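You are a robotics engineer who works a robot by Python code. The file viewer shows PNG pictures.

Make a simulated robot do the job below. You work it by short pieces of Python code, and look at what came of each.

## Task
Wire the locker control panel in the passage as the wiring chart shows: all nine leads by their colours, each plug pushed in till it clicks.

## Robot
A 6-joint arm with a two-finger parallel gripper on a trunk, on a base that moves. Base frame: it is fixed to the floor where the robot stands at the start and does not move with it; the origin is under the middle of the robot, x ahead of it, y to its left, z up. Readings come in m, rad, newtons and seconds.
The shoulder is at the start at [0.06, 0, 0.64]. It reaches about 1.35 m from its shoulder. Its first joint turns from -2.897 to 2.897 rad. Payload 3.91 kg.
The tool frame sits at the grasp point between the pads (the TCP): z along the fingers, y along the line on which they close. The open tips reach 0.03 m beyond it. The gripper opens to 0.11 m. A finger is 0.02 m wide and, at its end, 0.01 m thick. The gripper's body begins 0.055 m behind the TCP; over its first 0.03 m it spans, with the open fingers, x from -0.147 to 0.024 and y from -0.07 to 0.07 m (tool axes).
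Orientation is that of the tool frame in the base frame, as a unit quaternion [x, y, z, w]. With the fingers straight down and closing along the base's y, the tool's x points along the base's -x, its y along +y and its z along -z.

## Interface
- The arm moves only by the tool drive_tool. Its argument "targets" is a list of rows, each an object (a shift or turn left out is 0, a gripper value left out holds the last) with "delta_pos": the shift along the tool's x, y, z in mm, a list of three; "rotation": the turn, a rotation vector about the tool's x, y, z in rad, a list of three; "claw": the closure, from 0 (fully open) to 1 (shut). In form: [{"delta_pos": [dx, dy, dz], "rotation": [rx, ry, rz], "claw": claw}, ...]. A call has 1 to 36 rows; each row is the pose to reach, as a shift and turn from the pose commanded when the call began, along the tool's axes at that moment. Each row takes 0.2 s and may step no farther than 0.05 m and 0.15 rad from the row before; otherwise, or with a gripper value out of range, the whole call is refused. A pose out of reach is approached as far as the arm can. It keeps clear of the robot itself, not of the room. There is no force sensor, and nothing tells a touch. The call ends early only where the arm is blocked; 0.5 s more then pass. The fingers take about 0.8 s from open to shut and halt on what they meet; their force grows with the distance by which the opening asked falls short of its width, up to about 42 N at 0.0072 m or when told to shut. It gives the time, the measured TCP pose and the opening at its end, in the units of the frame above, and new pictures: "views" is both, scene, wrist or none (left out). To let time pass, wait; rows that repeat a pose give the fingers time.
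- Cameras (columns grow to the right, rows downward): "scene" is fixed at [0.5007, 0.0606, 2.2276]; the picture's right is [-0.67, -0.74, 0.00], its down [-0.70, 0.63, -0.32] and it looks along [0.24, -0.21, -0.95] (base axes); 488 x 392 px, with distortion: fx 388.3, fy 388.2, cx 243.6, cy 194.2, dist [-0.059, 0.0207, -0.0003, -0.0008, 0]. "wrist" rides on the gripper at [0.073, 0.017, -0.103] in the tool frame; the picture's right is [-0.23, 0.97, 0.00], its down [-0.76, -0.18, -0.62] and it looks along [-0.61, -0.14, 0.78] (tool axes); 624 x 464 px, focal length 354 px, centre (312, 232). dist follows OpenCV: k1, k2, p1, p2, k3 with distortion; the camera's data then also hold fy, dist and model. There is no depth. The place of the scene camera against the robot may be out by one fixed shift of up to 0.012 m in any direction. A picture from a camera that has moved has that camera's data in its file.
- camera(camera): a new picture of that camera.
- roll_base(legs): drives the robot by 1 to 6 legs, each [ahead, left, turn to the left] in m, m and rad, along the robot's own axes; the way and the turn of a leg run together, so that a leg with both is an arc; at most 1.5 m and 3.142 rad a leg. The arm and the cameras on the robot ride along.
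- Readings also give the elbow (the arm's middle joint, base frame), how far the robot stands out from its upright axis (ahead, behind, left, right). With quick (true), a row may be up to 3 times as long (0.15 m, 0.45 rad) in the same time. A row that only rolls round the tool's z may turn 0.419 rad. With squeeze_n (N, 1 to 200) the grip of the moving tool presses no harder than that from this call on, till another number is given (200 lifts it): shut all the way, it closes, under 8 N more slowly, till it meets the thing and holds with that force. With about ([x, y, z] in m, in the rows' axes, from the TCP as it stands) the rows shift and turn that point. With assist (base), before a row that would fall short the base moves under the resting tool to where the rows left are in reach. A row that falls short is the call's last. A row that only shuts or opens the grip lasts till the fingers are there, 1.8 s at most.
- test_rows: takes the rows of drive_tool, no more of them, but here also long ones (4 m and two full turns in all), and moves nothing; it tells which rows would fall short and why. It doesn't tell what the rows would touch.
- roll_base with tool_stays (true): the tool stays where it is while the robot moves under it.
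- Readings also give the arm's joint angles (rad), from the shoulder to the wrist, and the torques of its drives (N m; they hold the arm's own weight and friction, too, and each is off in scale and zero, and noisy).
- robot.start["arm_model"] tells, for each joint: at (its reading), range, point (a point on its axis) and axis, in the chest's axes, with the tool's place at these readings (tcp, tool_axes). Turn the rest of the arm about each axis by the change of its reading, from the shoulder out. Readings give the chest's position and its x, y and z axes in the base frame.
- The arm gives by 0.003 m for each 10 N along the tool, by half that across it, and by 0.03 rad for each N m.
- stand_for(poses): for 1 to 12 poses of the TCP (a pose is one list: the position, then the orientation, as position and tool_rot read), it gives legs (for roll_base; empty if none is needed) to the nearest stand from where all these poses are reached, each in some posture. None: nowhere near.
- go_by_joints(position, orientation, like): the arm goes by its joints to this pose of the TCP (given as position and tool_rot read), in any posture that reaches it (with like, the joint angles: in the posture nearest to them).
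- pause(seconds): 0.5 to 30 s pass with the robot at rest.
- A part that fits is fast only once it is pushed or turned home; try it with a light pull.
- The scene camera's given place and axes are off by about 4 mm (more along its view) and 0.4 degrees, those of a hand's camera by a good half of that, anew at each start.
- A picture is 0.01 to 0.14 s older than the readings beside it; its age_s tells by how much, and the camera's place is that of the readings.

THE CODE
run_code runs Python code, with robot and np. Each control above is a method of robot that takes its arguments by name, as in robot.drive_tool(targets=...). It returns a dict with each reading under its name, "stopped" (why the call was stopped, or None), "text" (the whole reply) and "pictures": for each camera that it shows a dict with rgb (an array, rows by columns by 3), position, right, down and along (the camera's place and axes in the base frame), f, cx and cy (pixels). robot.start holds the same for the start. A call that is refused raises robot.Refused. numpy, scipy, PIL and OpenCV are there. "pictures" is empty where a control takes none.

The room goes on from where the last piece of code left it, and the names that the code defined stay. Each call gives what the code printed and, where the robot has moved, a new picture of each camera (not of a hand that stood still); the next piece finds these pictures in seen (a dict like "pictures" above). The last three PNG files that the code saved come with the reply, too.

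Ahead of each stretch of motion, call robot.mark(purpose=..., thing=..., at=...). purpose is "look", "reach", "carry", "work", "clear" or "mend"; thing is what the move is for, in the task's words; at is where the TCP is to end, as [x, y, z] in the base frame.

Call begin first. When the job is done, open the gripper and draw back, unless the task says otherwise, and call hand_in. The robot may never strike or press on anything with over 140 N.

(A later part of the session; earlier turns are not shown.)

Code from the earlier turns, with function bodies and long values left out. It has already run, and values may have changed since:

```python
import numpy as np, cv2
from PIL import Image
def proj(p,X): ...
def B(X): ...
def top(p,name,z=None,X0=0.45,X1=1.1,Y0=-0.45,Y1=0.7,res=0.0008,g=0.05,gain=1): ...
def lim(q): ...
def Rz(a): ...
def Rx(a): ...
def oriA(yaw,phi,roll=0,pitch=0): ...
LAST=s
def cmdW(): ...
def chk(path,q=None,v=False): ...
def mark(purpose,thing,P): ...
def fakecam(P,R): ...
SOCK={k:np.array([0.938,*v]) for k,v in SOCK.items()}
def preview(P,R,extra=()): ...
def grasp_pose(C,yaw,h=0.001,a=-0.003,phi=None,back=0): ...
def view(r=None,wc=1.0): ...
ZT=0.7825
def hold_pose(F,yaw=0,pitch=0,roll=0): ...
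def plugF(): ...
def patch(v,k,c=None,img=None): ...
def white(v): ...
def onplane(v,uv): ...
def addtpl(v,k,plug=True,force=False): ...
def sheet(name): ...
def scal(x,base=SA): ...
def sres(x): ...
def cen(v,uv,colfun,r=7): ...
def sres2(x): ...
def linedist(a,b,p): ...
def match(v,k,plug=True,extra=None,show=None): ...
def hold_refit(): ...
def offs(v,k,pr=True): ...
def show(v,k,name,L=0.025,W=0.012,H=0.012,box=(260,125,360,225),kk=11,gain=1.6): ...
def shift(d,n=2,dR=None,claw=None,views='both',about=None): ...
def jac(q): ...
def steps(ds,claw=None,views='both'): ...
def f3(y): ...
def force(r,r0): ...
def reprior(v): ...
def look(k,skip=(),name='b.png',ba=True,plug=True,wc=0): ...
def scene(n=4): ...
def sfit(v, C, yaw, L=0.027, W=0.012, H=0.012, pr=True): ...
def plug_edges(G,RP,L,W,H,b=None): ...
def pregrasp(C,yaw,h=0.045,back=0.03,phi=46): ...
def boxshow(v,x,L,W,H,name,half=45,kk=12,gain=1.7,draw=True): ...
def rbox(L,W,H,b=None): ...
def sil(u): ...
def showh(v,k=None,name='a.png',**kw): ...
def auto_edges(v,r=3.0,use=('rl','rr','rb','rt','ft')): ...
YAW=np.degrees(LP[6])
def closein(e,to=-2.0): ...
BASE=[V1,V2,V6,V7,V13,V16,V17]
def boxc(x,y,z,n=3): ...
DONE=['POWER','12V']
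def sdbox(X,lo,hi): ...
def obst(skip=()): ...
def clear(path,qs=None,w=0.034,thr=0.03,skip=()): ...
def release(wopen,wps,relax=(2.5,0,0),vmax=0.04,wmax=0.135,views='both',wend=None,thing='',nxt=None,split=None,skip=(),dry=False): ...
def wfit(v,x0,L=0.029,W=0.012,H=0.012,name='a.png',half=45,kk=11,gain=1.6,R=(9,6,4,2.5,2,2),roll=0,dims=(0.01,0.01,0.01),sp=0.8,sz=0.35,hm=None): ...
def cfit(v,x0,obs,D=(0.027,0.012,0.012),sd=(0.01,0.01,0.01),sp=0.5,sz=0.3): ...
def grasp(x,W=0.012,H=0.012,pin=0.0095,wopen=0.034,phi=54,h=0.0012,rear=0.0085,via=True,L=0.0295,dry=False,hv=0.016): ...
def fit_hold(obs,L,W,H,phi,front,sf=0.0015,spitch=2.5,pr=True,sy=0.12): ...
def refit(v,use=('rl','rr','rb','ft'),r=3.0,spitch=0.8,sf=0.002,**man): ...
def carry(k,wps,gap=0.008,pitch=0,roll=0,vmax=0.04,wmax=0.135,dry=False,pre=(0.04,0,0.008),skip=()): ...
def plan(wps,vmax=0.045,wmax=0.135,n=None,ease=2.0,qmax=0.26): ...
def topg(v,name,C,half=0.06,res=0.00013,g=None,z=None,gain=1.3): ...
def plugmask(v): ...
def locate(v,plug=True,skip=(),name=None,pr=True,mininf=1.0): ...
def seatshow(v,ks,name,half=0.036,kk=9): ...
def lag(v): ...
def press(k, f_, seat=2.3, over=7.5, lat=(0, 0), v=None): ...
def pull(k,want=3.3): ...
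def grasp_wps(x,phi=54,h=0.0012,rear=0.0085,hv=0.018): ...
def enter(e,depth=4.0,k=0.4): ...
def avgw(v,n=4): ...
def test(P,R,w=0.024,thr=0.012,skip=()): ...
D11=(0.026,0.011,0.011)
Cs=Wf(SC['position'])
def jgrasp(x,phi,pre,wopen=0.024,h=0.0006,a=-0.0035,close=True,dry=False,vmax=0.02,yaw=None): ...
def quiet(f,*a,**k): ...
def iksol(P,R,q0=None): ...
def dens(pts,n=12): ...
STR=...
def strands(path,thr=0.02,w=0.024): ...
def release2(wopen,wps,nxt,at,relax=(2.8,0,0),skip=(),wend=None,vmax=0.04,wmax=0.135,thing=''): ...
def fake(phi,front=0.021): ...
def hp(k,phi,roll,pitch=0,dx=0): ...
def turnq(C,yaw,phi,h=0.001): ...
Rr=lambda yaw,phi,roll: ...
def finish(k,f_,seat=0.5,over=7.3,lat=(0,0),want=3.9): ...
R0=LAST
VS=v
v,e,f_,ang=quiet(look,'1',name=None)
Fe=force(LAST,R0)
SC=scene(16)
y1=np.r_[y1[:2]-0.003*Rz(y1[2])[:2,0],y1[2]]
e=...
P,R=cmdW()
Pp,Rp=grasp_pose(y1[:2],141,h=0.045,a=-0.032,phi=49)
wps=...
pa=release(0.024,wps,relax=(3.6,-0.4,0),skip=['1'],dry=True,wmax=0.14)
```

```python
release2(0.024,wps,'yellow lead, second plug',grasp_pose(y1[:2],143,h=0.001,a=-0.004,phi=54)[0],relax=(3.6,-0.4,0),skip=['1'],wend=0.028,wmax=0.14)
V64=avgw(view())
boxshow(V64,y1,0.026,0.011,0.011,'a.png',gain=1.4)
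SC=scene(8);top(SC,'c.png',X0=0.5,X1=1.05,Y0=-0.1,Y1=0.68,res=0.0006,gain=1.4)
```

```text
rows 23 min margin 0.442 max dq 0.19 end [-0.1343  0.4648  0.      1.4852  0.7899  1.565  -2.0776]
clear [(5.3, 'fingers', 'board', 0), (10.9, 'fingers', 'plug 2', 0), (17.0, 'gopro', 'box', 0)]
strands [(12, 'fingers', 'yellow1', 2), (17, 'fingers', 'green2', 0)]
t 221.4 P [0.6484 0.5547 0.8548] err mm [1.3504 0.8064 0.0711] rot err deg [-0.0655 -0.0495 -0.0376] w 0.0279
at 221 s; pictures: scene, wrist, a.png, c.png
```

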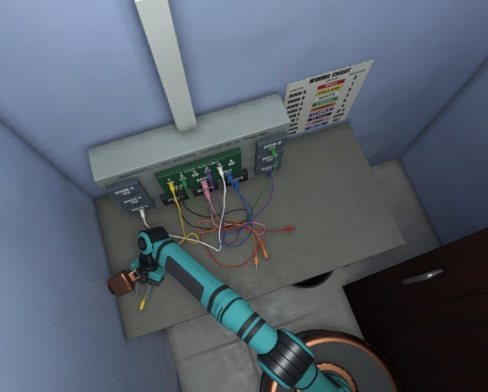

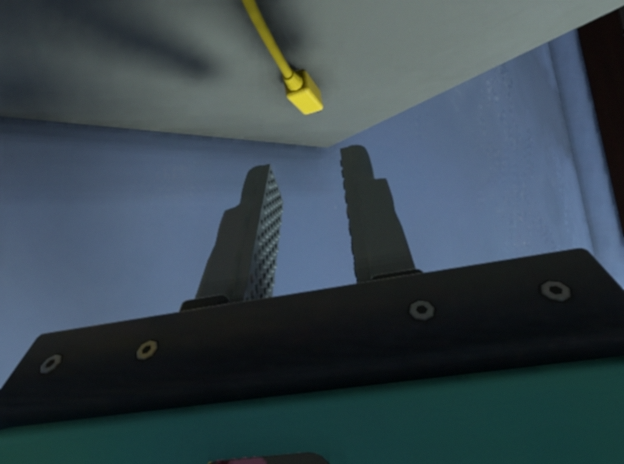

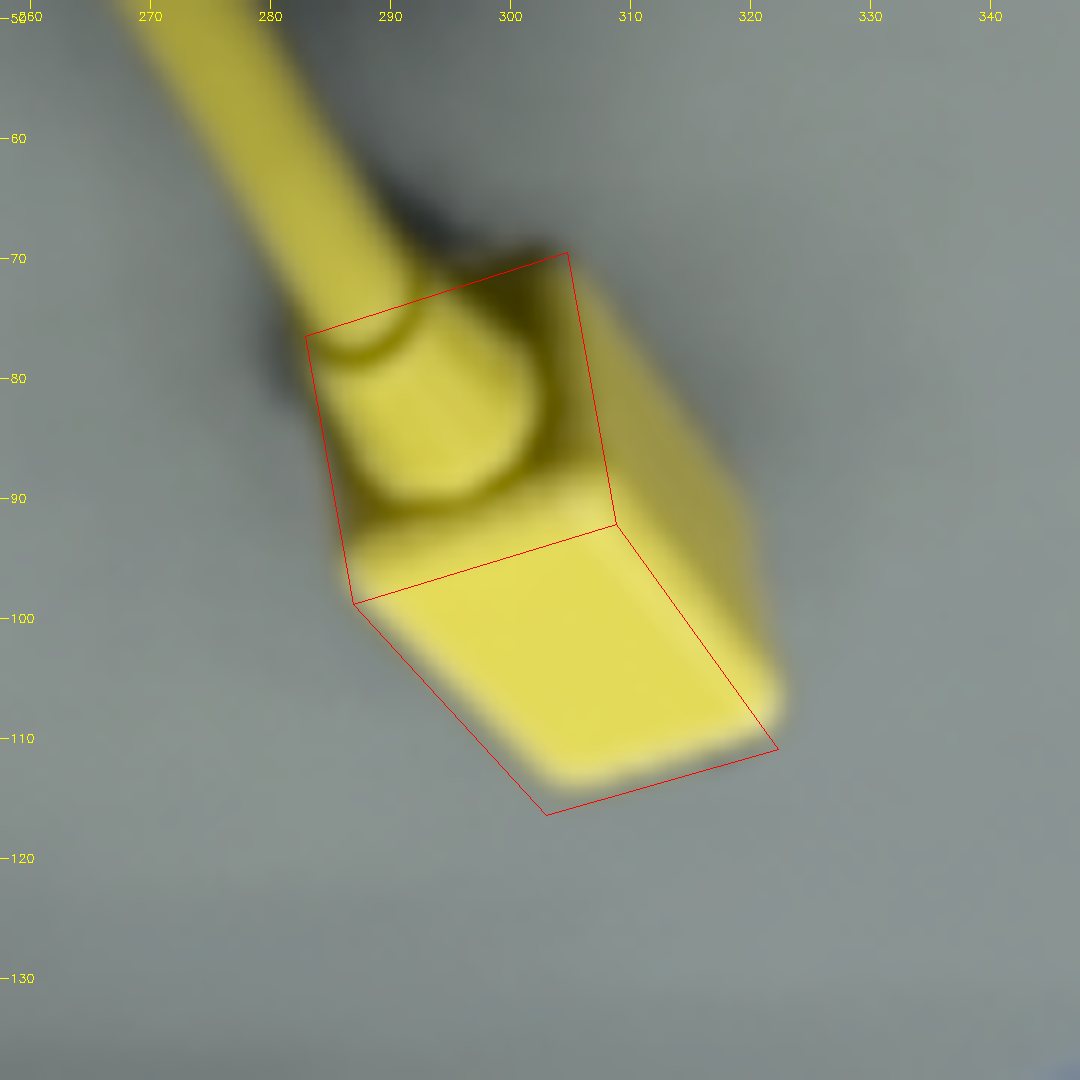

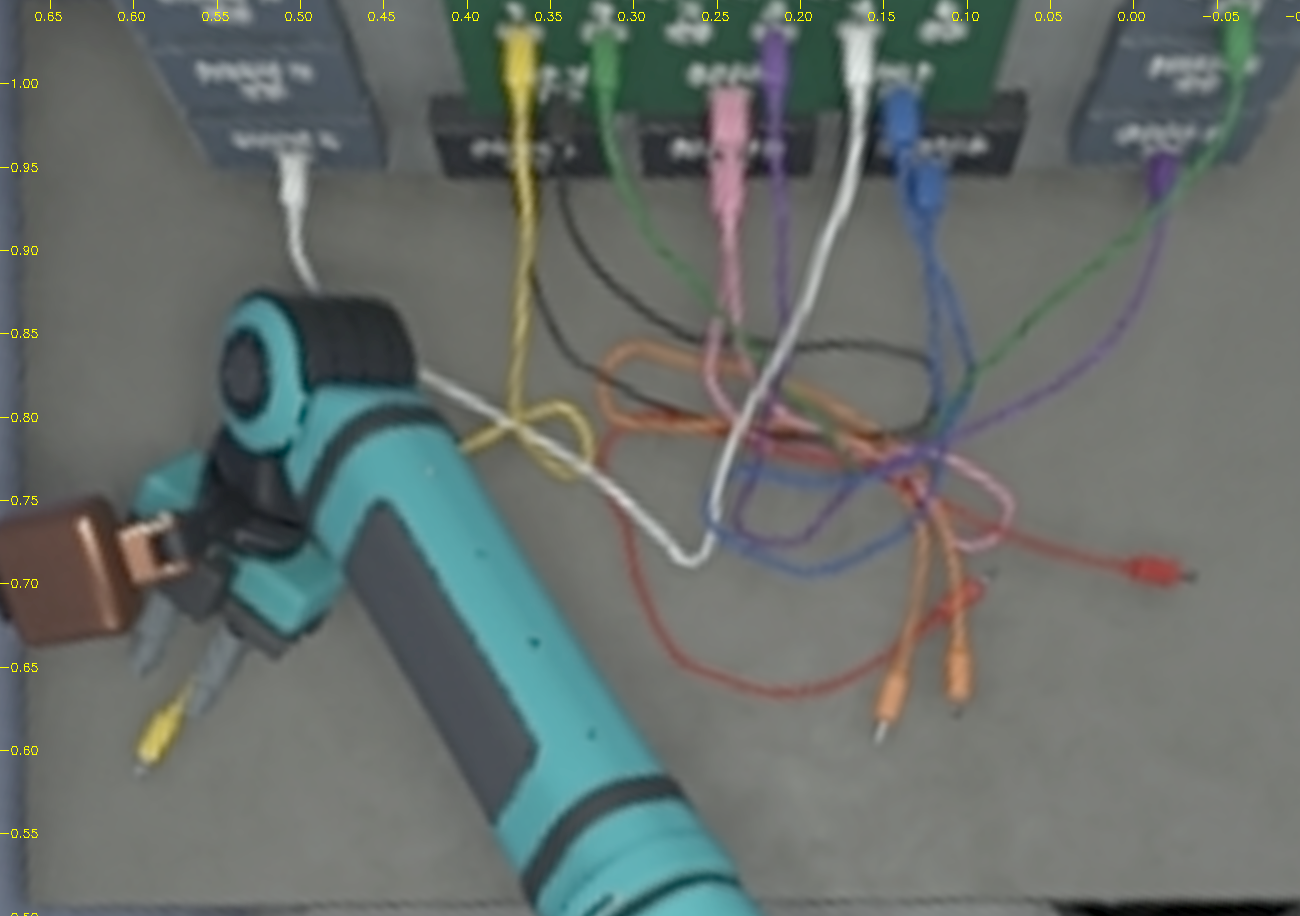

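```python
xy1=cfit(V64,y1,dict(rb0=(282.3,74.8),rb1=(304.8,67.8),rt0=(286,97),rt1=(308.8,90.2),ft0=(303.8,115),ft1=(323.2,109.3),fb1=(320,89)),D=D11)
pre=[(-0.008,0.017,52.5)]
V65=jgrasp(xy1,54,pre,wopen=0.028,yaw=145,a=-0.003,h=0.0002)
showh(V65,None,'a.png',gain=1.6)
```

```text
corner fit [610.9 582.5 149.3   0.   -0.   26.   11.   11. ] max res 0.5 shift mm [ 1.2 -1.6]
rows 5 min margin 0.415 max dq 0.03 end [-0.1551  0.5112  0.      1.5267  0.8438  1.5834 -2.172 ]
clear [(0.2, 'fingers', 'table', 4), (15.2, 'cam', 'table', 4)]
t 223.3 P [0.6312 0.5703 0.8089] err mm [2.8196 0.0662 0.4763] rot err deg [-0.0542  0.1182  0.123 ] w 0.0109
at 223 s; pictures: scene, wrist, a.png
```

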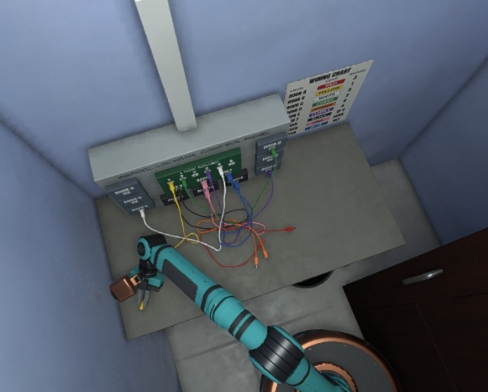

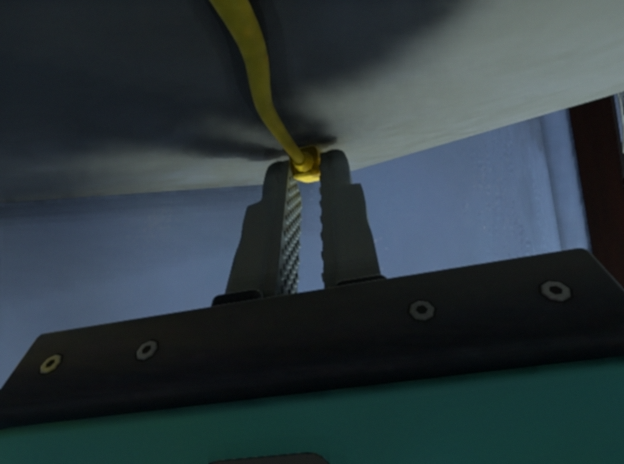

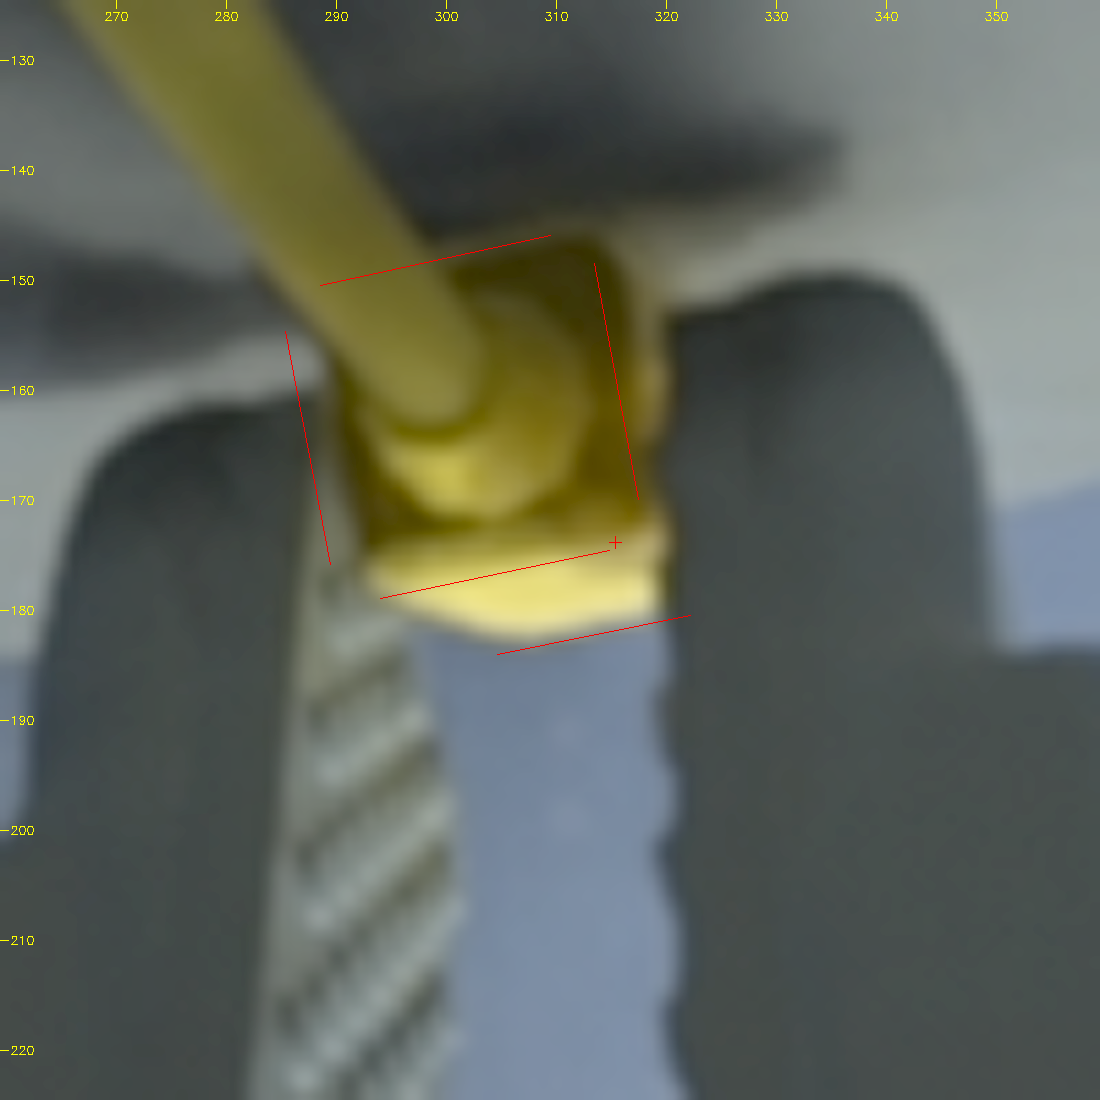

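```python
o=refit(V65,use=(),rl=[(289.3,158),(292,173)],ft=[(307,182.4),(317,180.4)],rb=[(303,147.3),(312,145.5)],rr=[(316,149),(317.8,160)],spitch=0.8,sf=0.003)
F=plugF();print(F)
wps=[hold_pose(F+[0.006,-0.006,0.05],140,2),hold_pose([0.645,0.565,0.95],105,6),hold_pose([0.72,0.535,1.04],58,7),hold_pose([0.81,0.50,1.02],16,3)]
AIM=np.array([0.15,0.3])
pa=carry('B',wps,dry=True,wmax=0.14);s=strands(pa,w=0.011)
c=quiet(clear,pa,quiet(chk,pa),w=0.011);assert all(q[0]>10 for q in c if q[2]!='table'),c
mark('carry','yellow lead, second plug to DOOR B',hold_pose(SOCK['B']-[0.022,0,0],YAW)[0])
quiet(carry,'B',wps,wmax=0.14)
VIEWS=BASE.copy();v,e,f_,ang=look('B',wc=1,name=None);R0=LAST;VS=v
showh(avgw(v),'B','a.png')
SC=scene(8);top(SC,'c.png',X0=0.48,X1=1.05,Y0=-0.1,Y1=0.68,res=0.0006,gain=1.4)
```

```text
hold front,y,up,pitch [23.61  0.09  3.16 -0.14] [1.16 0.11 0.17 0.48] res [-0.3 -0.1 -0.   0.1 -0.2  0.1 -0.9 -0.5]
[0.5939 0.5942 0.7859]
rows 23 min margin 0.422 max dq 0.26 end [-0.2155  0.3487  0.      1.4332 -0.8187  0.6981  1.0848]
clear [(7.5, 'fingers', 'table', 0), (11.1, 'fingers', 'doorsL', 23), (15.7, 'gopro', 'doorsL', 23)]
strands [(10, 'cam', 'yellow1', 0)]
B tpl [ 1.  -1.3] inf 0 bad 0.34 REJ; C tpl [ 0.2 -0.6] inf 10 bad 0.36 REJ; 12V tpl [ 1.3 -0.8] inf 22 bad 0.06; POWER tpl [ 1.2 -0.3] inf 14 bad 0.02
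layout [ 927.3  244.6 1062.6 1036.6  959.6  855.6    5.9    0.3] sd [0.7 0.2 0.3 0.3 0.3 0.3 1.2 0.3]
mount [ 0.9   1.68  1.35  0.05 -0.09  0.18  0.89] [0.35 0.23 0.62 0.05 0.04 0.05 0.22] chi2 83 205
[-0.57 -0.55  0.77 -0.03 -0.01 -0.03] {'12V': (-0.0, 0.1), 'POWER': (0.0, -0.0)}
tau [0.82, -43.53, 0.46, -20.18, -0.69, -0.88, -0.02]
B tip mm [-8.56 -0.42  1.75] front mm [-22.56  -0.47   1.76] yaw,pitch,roll [0.2  0.02 0.04] pose-cmd [-0.31 -0.86  1.43]
at 228 s; pictures: scene, wrist, a.png, c.png
```

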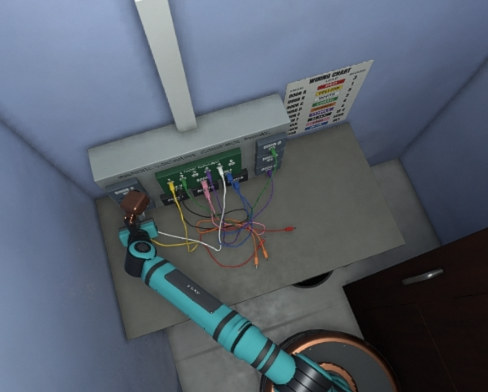

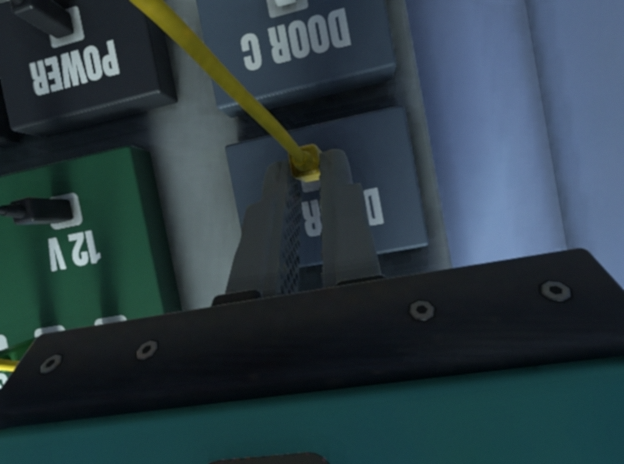

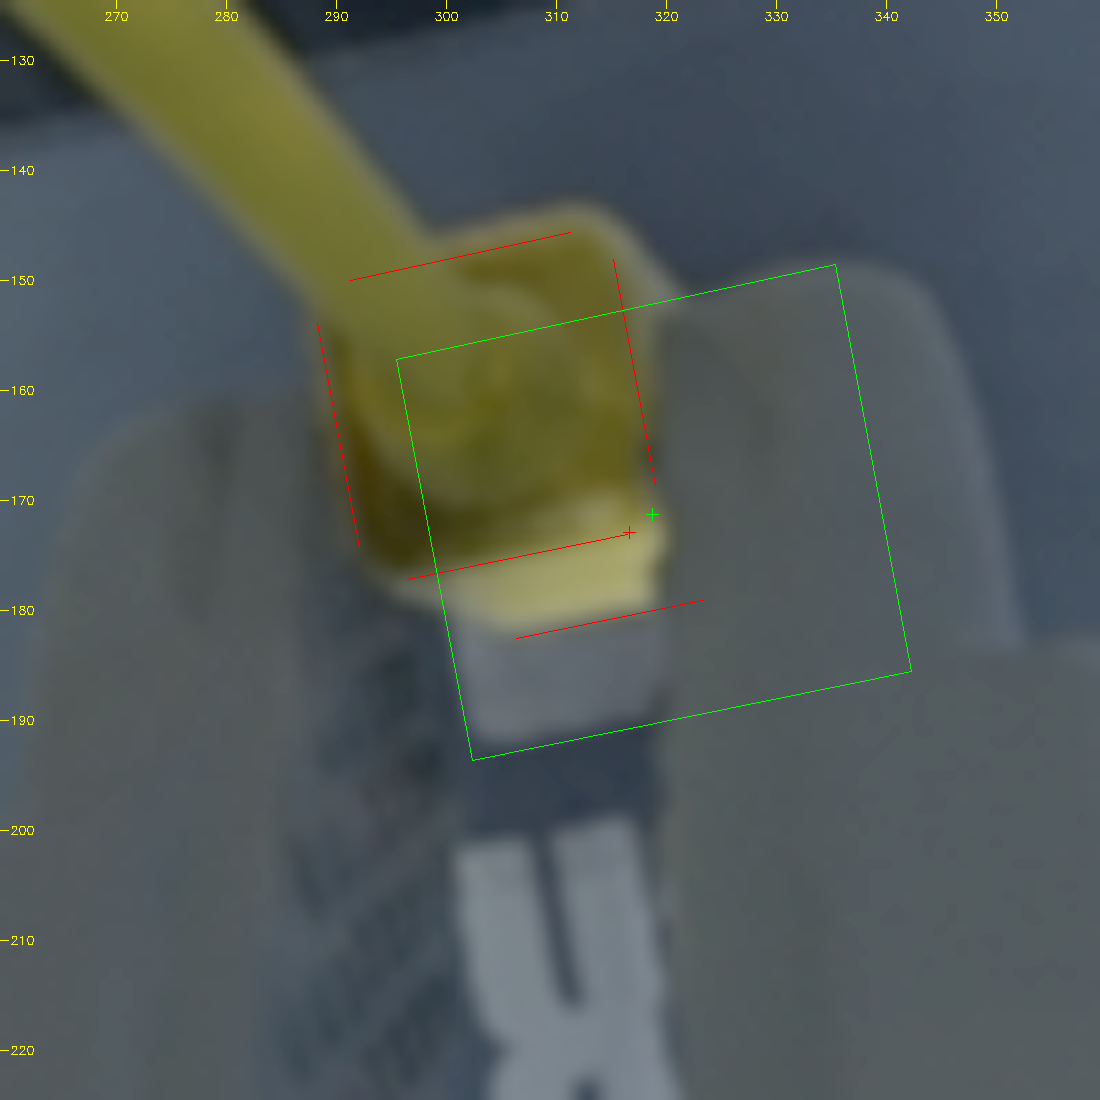

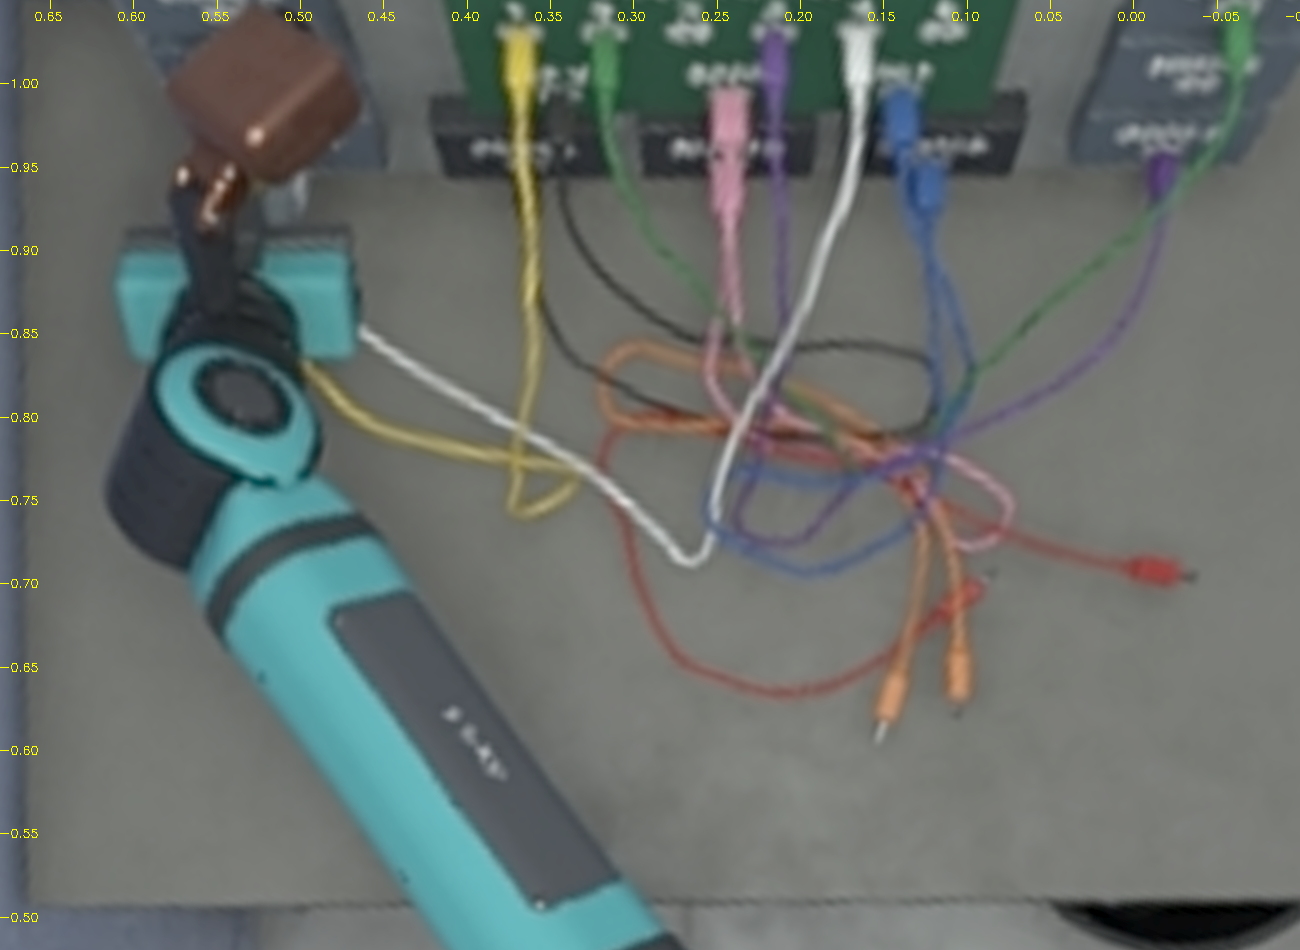

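```python
mark('work','yellow lead, second plug into DOOR B',hold_pose(SOCK['B'],YAW)[0])
AIM=np.array([0.3,0.45])
enter(e,8.0)
v,e,f_,ang=quiet(look,'B',name=None);offs(v,'B');Fe=force(LAST,R0);print('F',np.round(Fe,1))
if e[0]>0.005 and Fe[0]>-9 and np.abs(e[1:]).max()<0.0015: finish('B',f_,seat=0.8)
else: showh(avgw(v),'B','a.png')
```

```text
cmd [16.56  0.38 -0.73]
t 230.1 P [0.876  0.4892 0.9913] err mm [-2.2737 -0.6065  1.3269] rot err deg [-0.117   0.0221 -0.045 ] w 0.0104
B tip mm [ 6.22 -0.36  1.  ] front mm [-7.78 -0.36  1.01] yaw,pitch,roll [-0.01  0.04 -0.08] pose-cmd [-2.07 -0.95  1.43]
F [-2.6 -2.4  0.4]
B tip mm [15.74  0.01  0.88] front mm [1.74 0.11 1.06] yaw,pitch,roll [-0.39  0.74 -0.34] pose-cmd [-6.92 -0.11  1.98]
press F [-21.4  -5.4  -3.3]
B tip mm [15.52  0.26  0.74] front mm [1.52 0.31 0.69] yaw,pitch,roll [-0.2  -0.21 -0.25] pose-cmd [3.78 0.   0.88]
pull F [ 9.2 -1.2  0.5] moved on pull mm -0.21
at 233 s; pictures: scene, wrist, a.png
```

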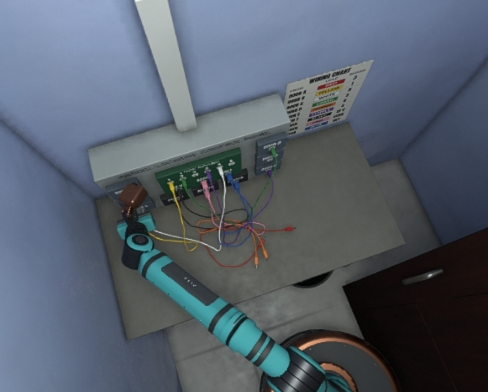

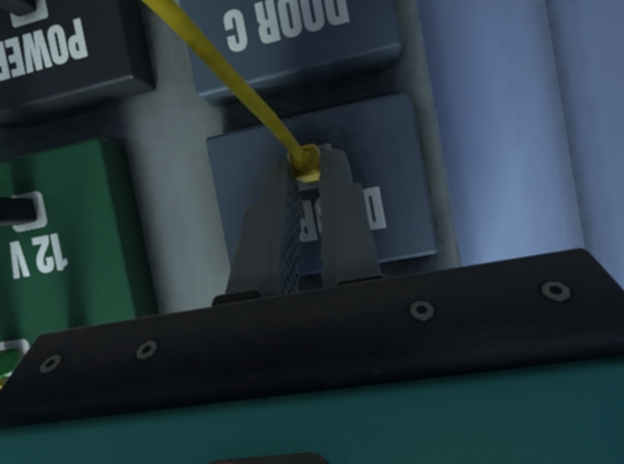

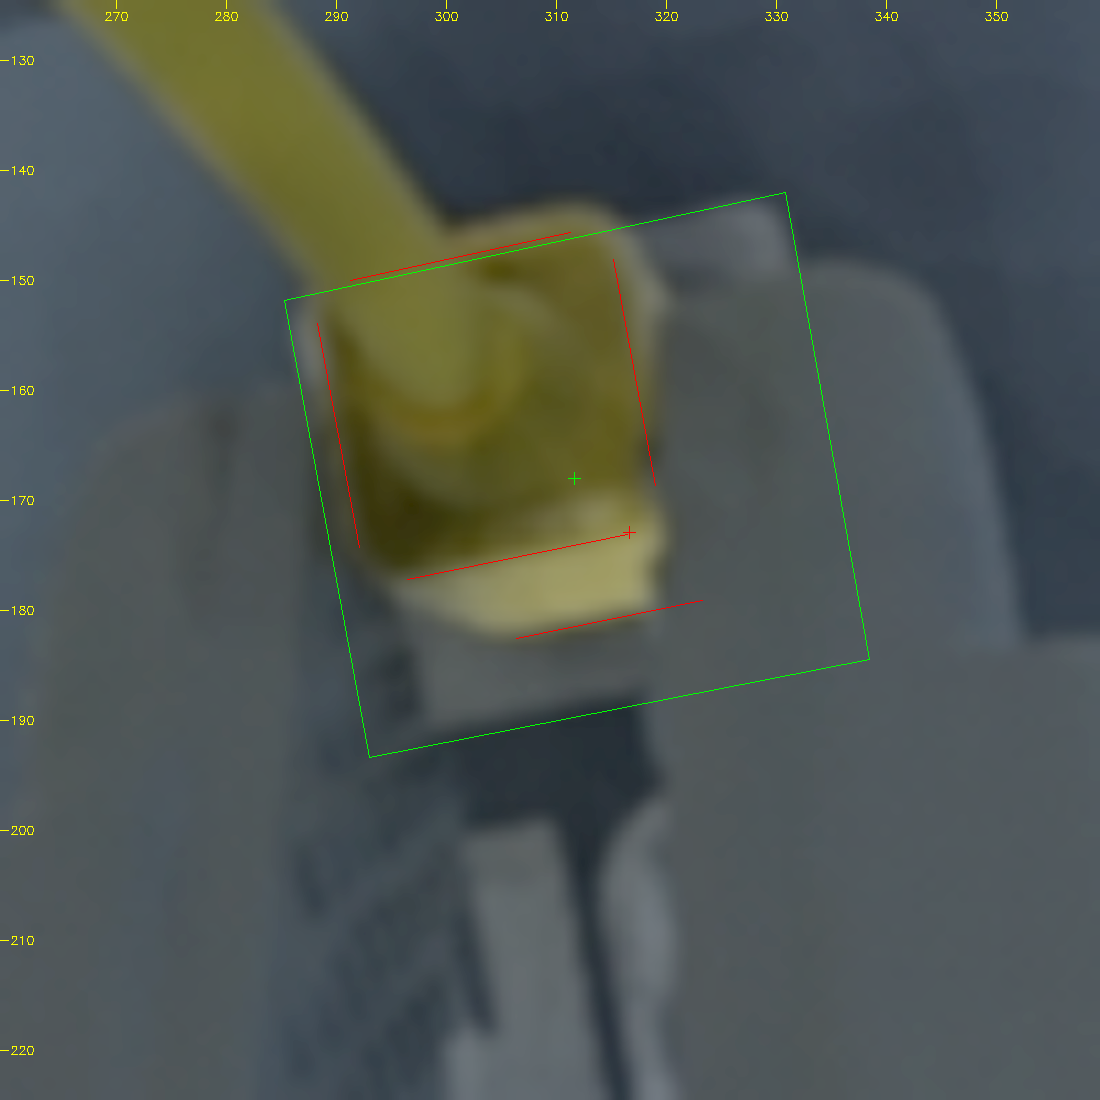

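```python
DONE.append('B')
SC=scene(24);SCg=SC
top(SC,'a.png',X0=0.58,X1=0.92,Y0=-0.08,Y1=0.38,res=0.0003,gain=1.3)
STR['yellowB']=dens([(0.885,0.49,0.968),(0.84,0.485,0.955),(0.79,0.46,0.91),(0.76,0.41,0.86),(0.76,0.335,0.81)])
STR['yellow1']=dens([(0.885,0.35,1.036),(0.85,0.348,1.02),(0.80,0.345,0.97),(0.755,0.355,0.91),(0.73,0.365,0.85),(0.76,0.335,0.81)])
P,R=cmdW()
Pv,Rv=grasp_pose([0.63,0.21],-55,h=0.17,a=0,phi=35)
wps=[(P+[-0.035,0,0.02],R),(np.array([0.77,0.47,1.05]),oriA(-8,48)),(np.array([0.665,0.36,1.04]),oriA(-32,40)),(Pv,Rv)]
pa=release(0.024,wps,relax=(3.6,0,0.5),skip=['B'],dry=True,wmax=0.14,vmax=0.044);strands(pa)
Image.fromarray(preview(Pv,Rv,extra=[('r1',[0.708,-0.01,0.79]),('o1',[0.63,0.146,0.79]),('sling',[0.76,0.155,0.84]),('eye',[0.71,0.25,0.87])])).save('b.png')
for phi in(22,26,30,34):
    print(phi,[[q[:3] for q in quiet(clear,[hp(k,phi,0)],None,w=0.024,thr=0.02) if q[1]!='fingers'] for k in('3','A')])
for phi in(30,35,40,45,50):
    for roll in(20,30,45,60):
        p=[hp('E',phi,roll)]
        print('E',phi,roll,[q[:3] for q in quiet(clear,p,None,w=0.024,thr=0.015) if q[1]!='fingers'],[q[:3] for q in quiet(strands,p,thr=0.005)])
```

```text
rows 15 min margin 0.675 max dq 0.13 end [-0.1115 -0.017   0.      1.8228 -0.6293  1.3286  1.636 ]
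clear [(9.6, 'fingers', 'doorsL', 0), (14.2, 'gopro', 'doorsL', 0)]
strands [(7, 'fingers', 'yellowB', 2)]
22 [[(-7.8, 'gopro', 'box'), (6.3, 'gopro', 'duct')], [(18.3, 'gopro', 'box')]]
26 [[(-2.1, 'gopro', 'box'), (17.1, 'gopro', 'duct')], []]
30 [[(2.8, 'gopro', 'box')], []]
34 [[(6.9, 'gopro', 'box')], []]
E 30 20 [(-11.5, 'gopro', 'box'), (-1.2, 'gopro', 'doorsR'), (1.6, 'body', 'plug D')] [(-7, 'body', 'greenD')]
E 30 30 [(0.7, 'body', 'plug D'), (4.8, 'gopro', 'box')] [(-1, 'body', 'greenD')]
E 30 45 [(9.2, 'body', 'plug D')] []
E 30 60 [] []
E 35 20 [(-3.4, 'gopro', 'box'), (0.7, 'gopro', 'doorsR'), (1.3, 'body', 'plug D')] [(-7, 'body', 'greenD')]
E 35 30 [(-0.0, 'body', 'plug D'), (12.1, 'gopro', 'box')] [(-1, 'body', 'greenD')]
E 35 45 [(13.6, 'body', 'plug D')] []
E 35 60 [] []
E 40 20 [(1.1, 'body', 'plug D'), (1.7, 'gopro', 'doorsR'), (3.7, 'gopro', 'box')] [(-7, 'body', 'greenD')]
E 40 30 [(0.7, 'body', 'plug D')] [(-1, 'body', 'greenD')]
E 40 45 [(12.1, 'body', 'plug D')] []
E 40 60 [] []
E 45 20 [(8.7, 'body', 'plug D'), (10.1, 'gopro', 'doorsR'), (12.8, 'gopro', 'box')] [(-5, 'body', 'greenD')]
E 45 30 [(8.7, 'body', 'plug D')] [(0, 'body', 'greenD')]
E 45 45 [(13.2, 'body', 'plug D')] []
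E 45 60 [] []
E 50 20 [] [(-3, 'body', 'greenD')]
E 50 30 [] [(2, 'body', 'greenD')]
E 50 45 [] []
E 50 60 [] []
at 233 s; pictures: a.png, b.png
```

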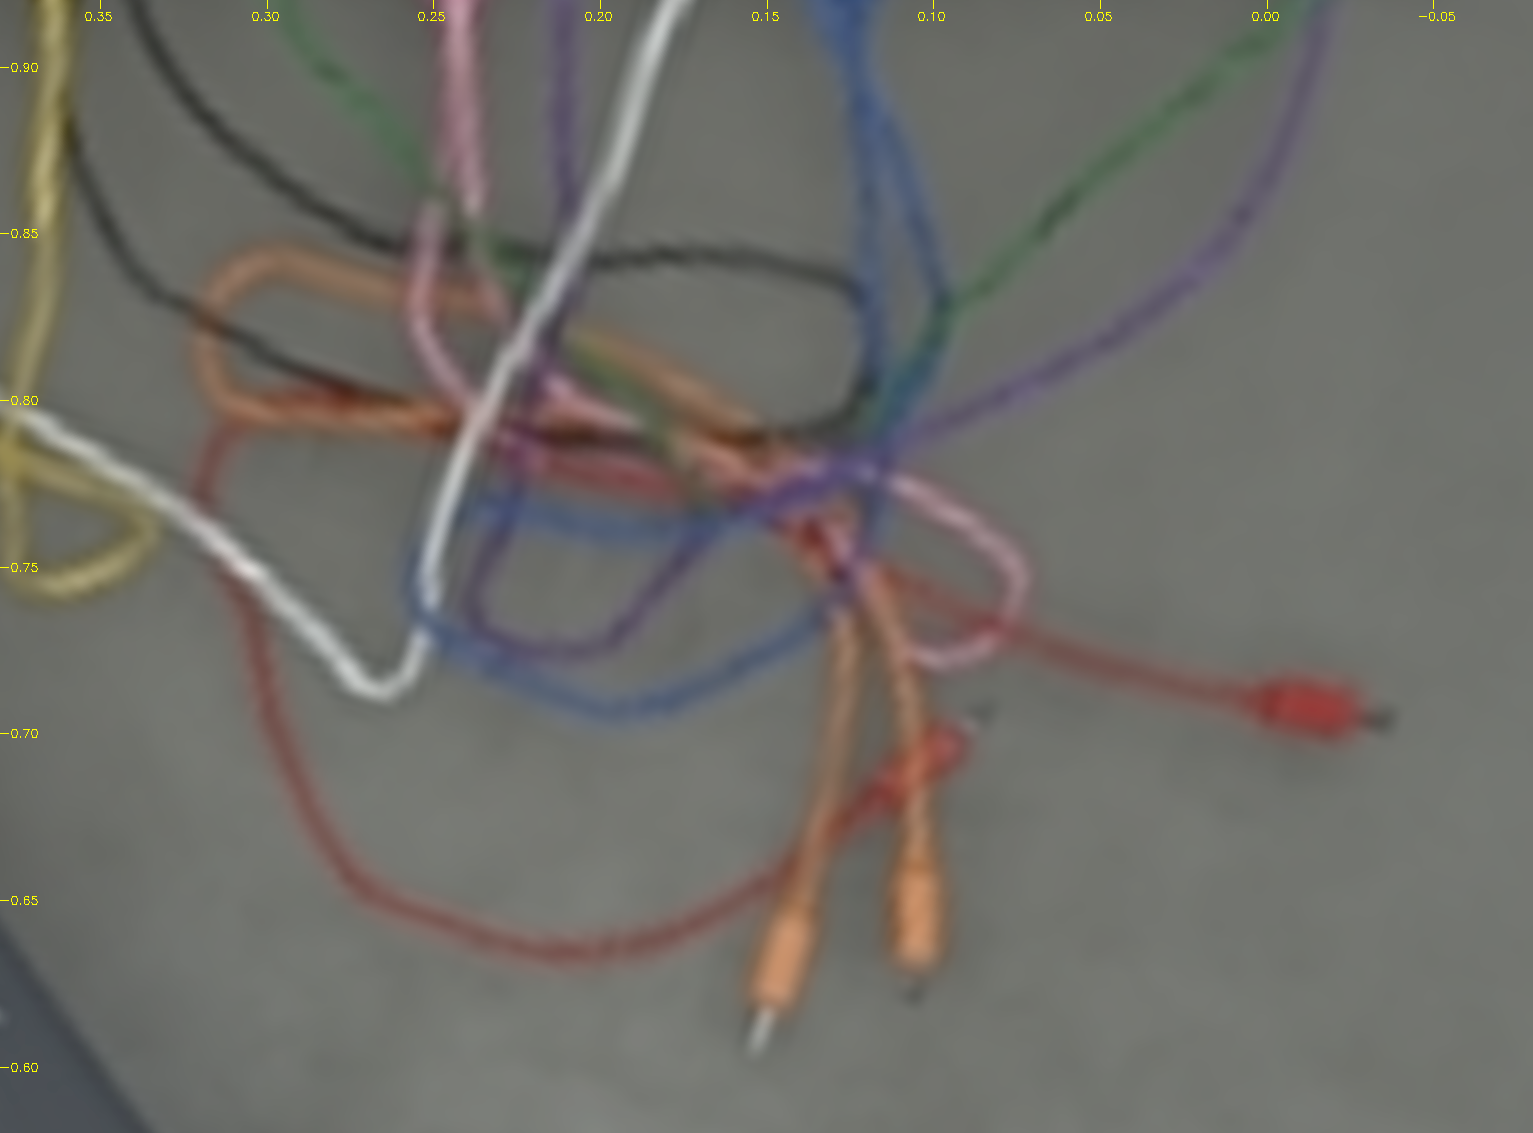

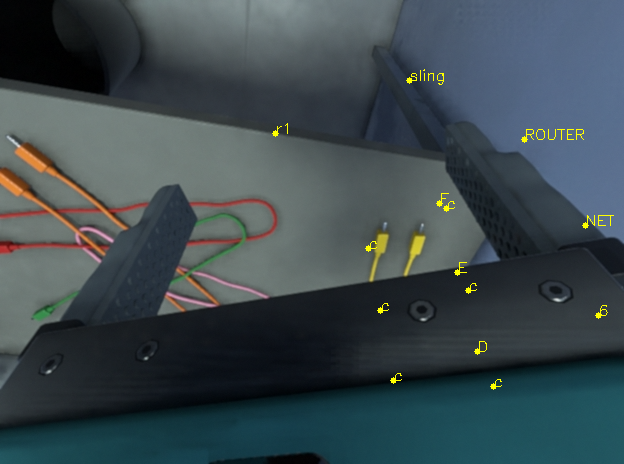

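```python
pts={'r1':[0.708,-0.01,0.795],'o1':[0.63,0.146,0.79],'o2':[0.643,0.106,0.795],'r2':[0.69,0.105,0.79],'sling':[0.76,0.155,0.84],'blue':[0.72,0.135,0.89]}
for C,yaw,h,phi in(([0.63,0.21],-55,0.17,25),([0.62,0.23],-60,0.15,28),([0.60,0.22],-55,0.14,30),([0.61,0.20],-60,0.13,26),([0.62,0.24],-65,0.16,24)):
    Pv,Rv=grasp_pose(C,yaw,h=h,a=0,phi=phi);c=fakecam(Pv,Rv)
    print(C,yaw,h,phi,{k:tuple(proj(c,B(np.array(p))).astype(int)) for k,p in pts.items()},quiet(strands,[(Pv,Rv)],thr=0.04))
```

```text
[0.63, 0.21] -55 0.17 25 {'r1': (284, 178), 'o1': (254, 39), 'o2': (257, 89), 'r2': (306, 99), 'sling': (413, 117), 'blue': (370, 173)} []
[0.62, 0.23] -60 0.15 28 {'r1': (304, 188), 'o1': (266, 71), 'o2': (272, 114), 'r2': (321, 118), 'sling': (427, 135), 'blue': (385, 197)} []
[0.6, 0.22] -55 0.14 30 {'r1': (303, 187), 'o1': (284, 69), 'o2': (284, 112), 'r2': (331, 119), 'sling': (440, 143), 'blue': (399, 203)} []
[0.61, 0.2] -60 0.13 26 {'r1': (323, 198), 'o1': (293, 67), 'o2': (296, 116), 'r2': (347, 121), 'sling': (470, 139), 'blue': (425, 207)} []
[0.62, 0.24] -65 0.16 24 {'r1': (322, 200), 'o1': (277, 88), 'o2': (286, 129), 'r2': (332, 130), 'sling': (435, 139), 'blue': (394, 200)} []
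at 233 s; pictures: none, as the robot has not moved
```

```python
Pv,Rv=grasp_pose([0.62,0.225],-60,h=0.165,a=0,phi=32);c=fakecam(Pv,Rv)
print({k:tuple(proj(c,B(np.array(p))).astype(int)) for k,p in pts.items()})
wps=[(P+[-0.035,0,0.02],R),(np.array([0.77,0.47,1.05]),oriA(-8,48)),(np.array([0.66,0.36,1.035]),oriA(-34,39)),(Pv,Rv)]
release2(0.024,wps,'red lead, first plug',[0.709,0.002,0.82],relax=(3.6,0,0.5),skip=['B'],wend=0.030,wmax=0.14,vmax=0.044)
V66=avgw(view())
c=cv2.resize(V66['rgb'][0:290,180:624],None,fx=3.4,fy=3.4,interpolation=cv2.INTER_CUBIC)[::-1,::-1];Image.fromarray((255*(c/255.)**(1/1.3)).astype(np.uint8)).save('a.png')
```

```text
{'r1': (300, 159), 'o1': (262, 36), 'o2': (268, 82), 'r2': (317, 86), 'sling': (425, 102), 'blue': (382, 165)}
rows 15 min margin 0.625 max dq 0.13 end [-0.125  -0.0007  0.      1.8029 -0.5699  1.3818  1.7053]
clear [(9.6, 'fingers', 'doorsL', 0), (14.2, 'gopro', 'doorsL', 0)]
strands [(7, 'fingers', 'yellowB', 2)]
t 236.3 P [0.6159 0.2327 0.9799] err mm [-0.3566  1.252   1.6594] rot err deg [ 0.0345  0.1738 -0.0818] w 0.0298
at 236 s; pictures: scene, wrist, a.png
```

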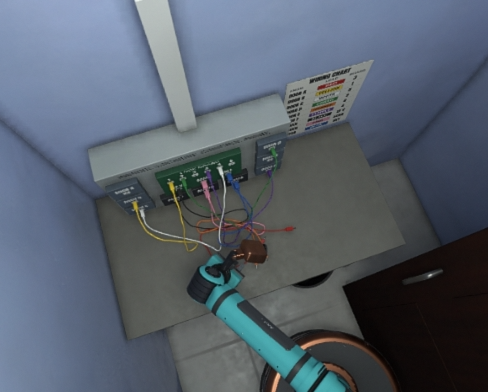

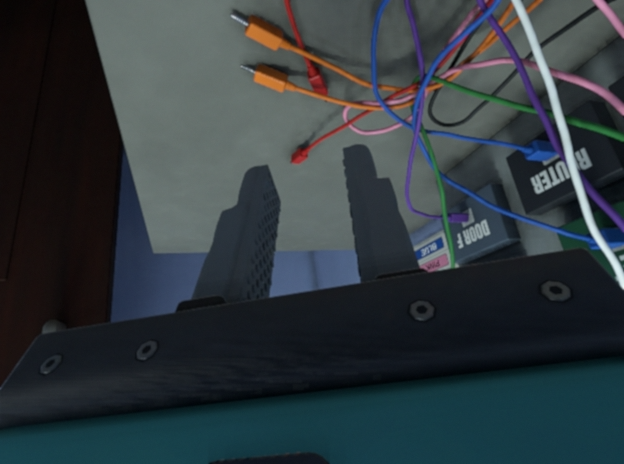

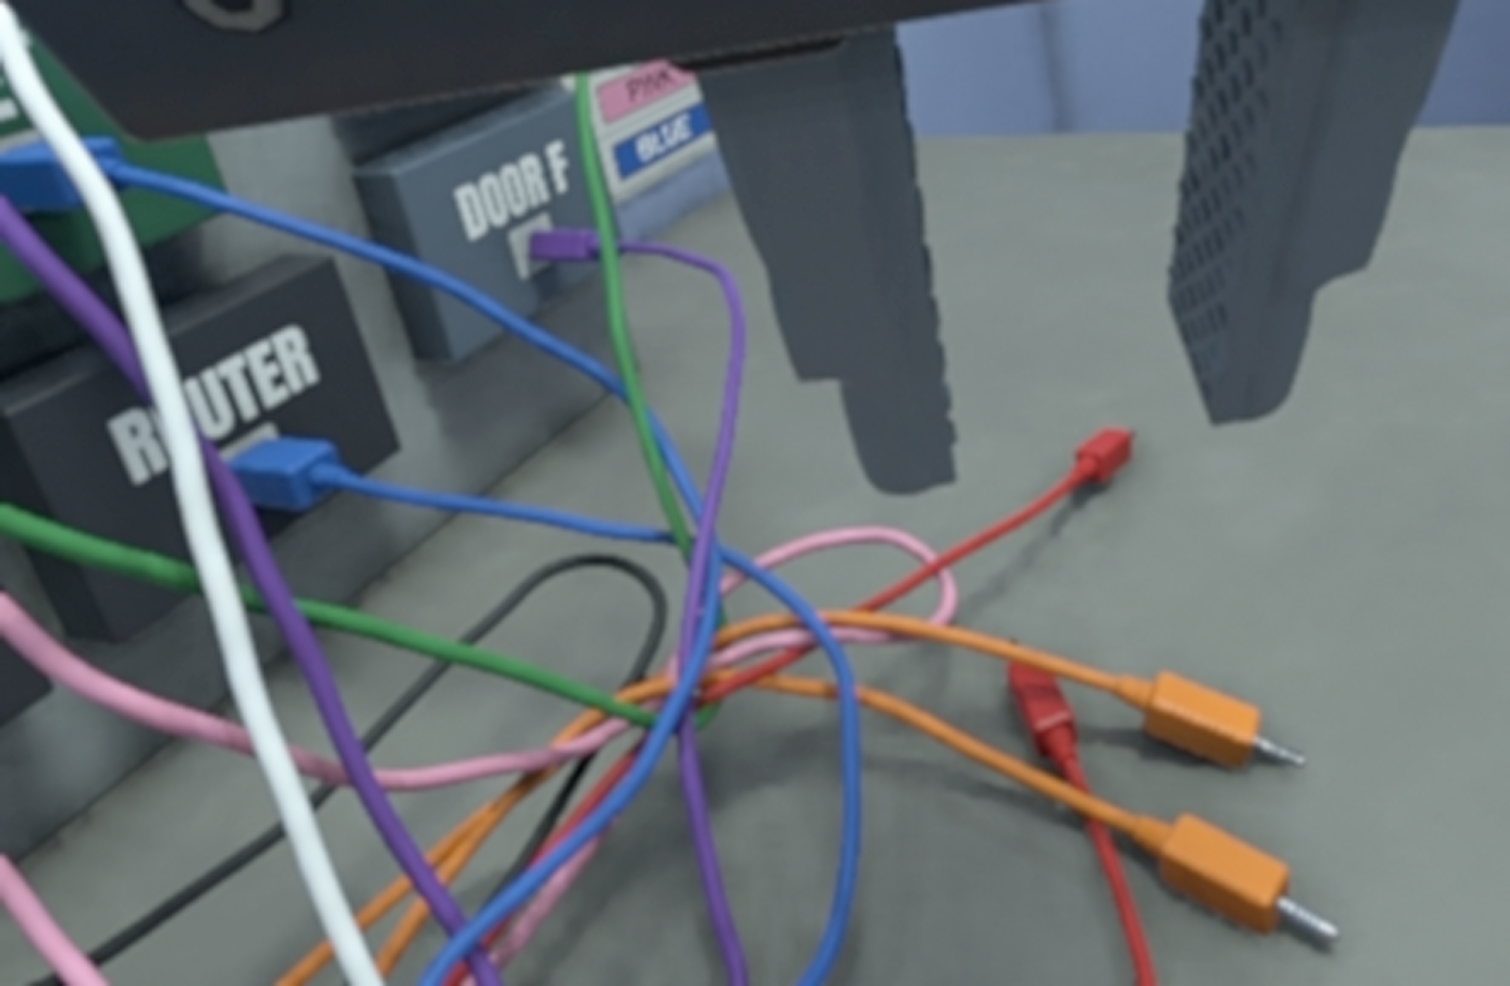

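```python
def cropg(v,u,name,half=45,kk=12,gain=1.4,lines=()):
    x0,y0=int(np.clip(u[0]-half,0,624-2*half)),int(np.clip(u[1]-half,0,464-2*half));x1,y1=x0+2*half,y0+2*half
    c=cv2.resize(v['rgb'][y0:y1,x0:x1],None,fx=kk,fy=kk,interpolation=cv2.INTER_CUBIC);c=(255*(c/255.)**(1/gain)).astype(np.uint8)
    f=lambda u: tuple(int(round(a)) for a in (np.array(u)-[x0,y0]+.5)*kk)
    for a,b in lines: cv2.line(c,f(a),f(b),(0,255,255),1)
    for a in range((x0//10+1)*10,x1,10): cv2.line(c,(f((a,0))[0],0),(f((a,0))[0],8),(255,255,0));cv2.putText(c,str(a),(f((a,0))[0]-12,20),0,0.4,(255,255,0))
    for a in range((y0//10+1)*10,y1,10): cv2.line(c,(0,f((0,a))[1]),(8,f((0,a))[1]),(255,255,0));cv2.putText(c,str(a),(10,f((0,a))[1]+4),0,0.4,(255,255,0))
    Image.fromarray(c).save(name)
cropg(V66,(265,52),'a.png',half=46)
im=cv2.resize(V66['rgb'],None,fx=2.5,fy=2.5,interpolation=cv2.INTER_CUBIC).copy()
qs_={'b1':(0.735,0.135),'b2':(0.706,0.19),'b3':(0.765,0.118),'b4':(0.762,0.19),'b5':(0.83,0.096),'p1':(0.81,0.06),'p2':(0.78,0.125),'p3':(0.745,0.185),'o':(0.72,0.107),'r':(0.718,0.05),'k':(0.745,0.074),'g':(0.86,0.06)}
for n,q in qs_.items():
    Q=np.array([q[0],q[1],ZT+0.005])
    for h in np.arange(0,0.2,0.01):
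        X=Q+(Cs-Q)*h/(Cs[2]-Q[2]);u=proj(V66,B(X))*2.5+0.75
        cv2.circle(im,(int(u[0]),int(u[1])),1 if round(h*100)%5 else 3,(255,255,0),-1)
        if h==0: cv2.putText(im,n,(int(u[0])-20,int(u[1])),0,0.5,(255,255,255))
Image.fromarray(im[:750,600:]).save('b.png')
```

```text
at 236 s; pictures: a.png, b.png
```

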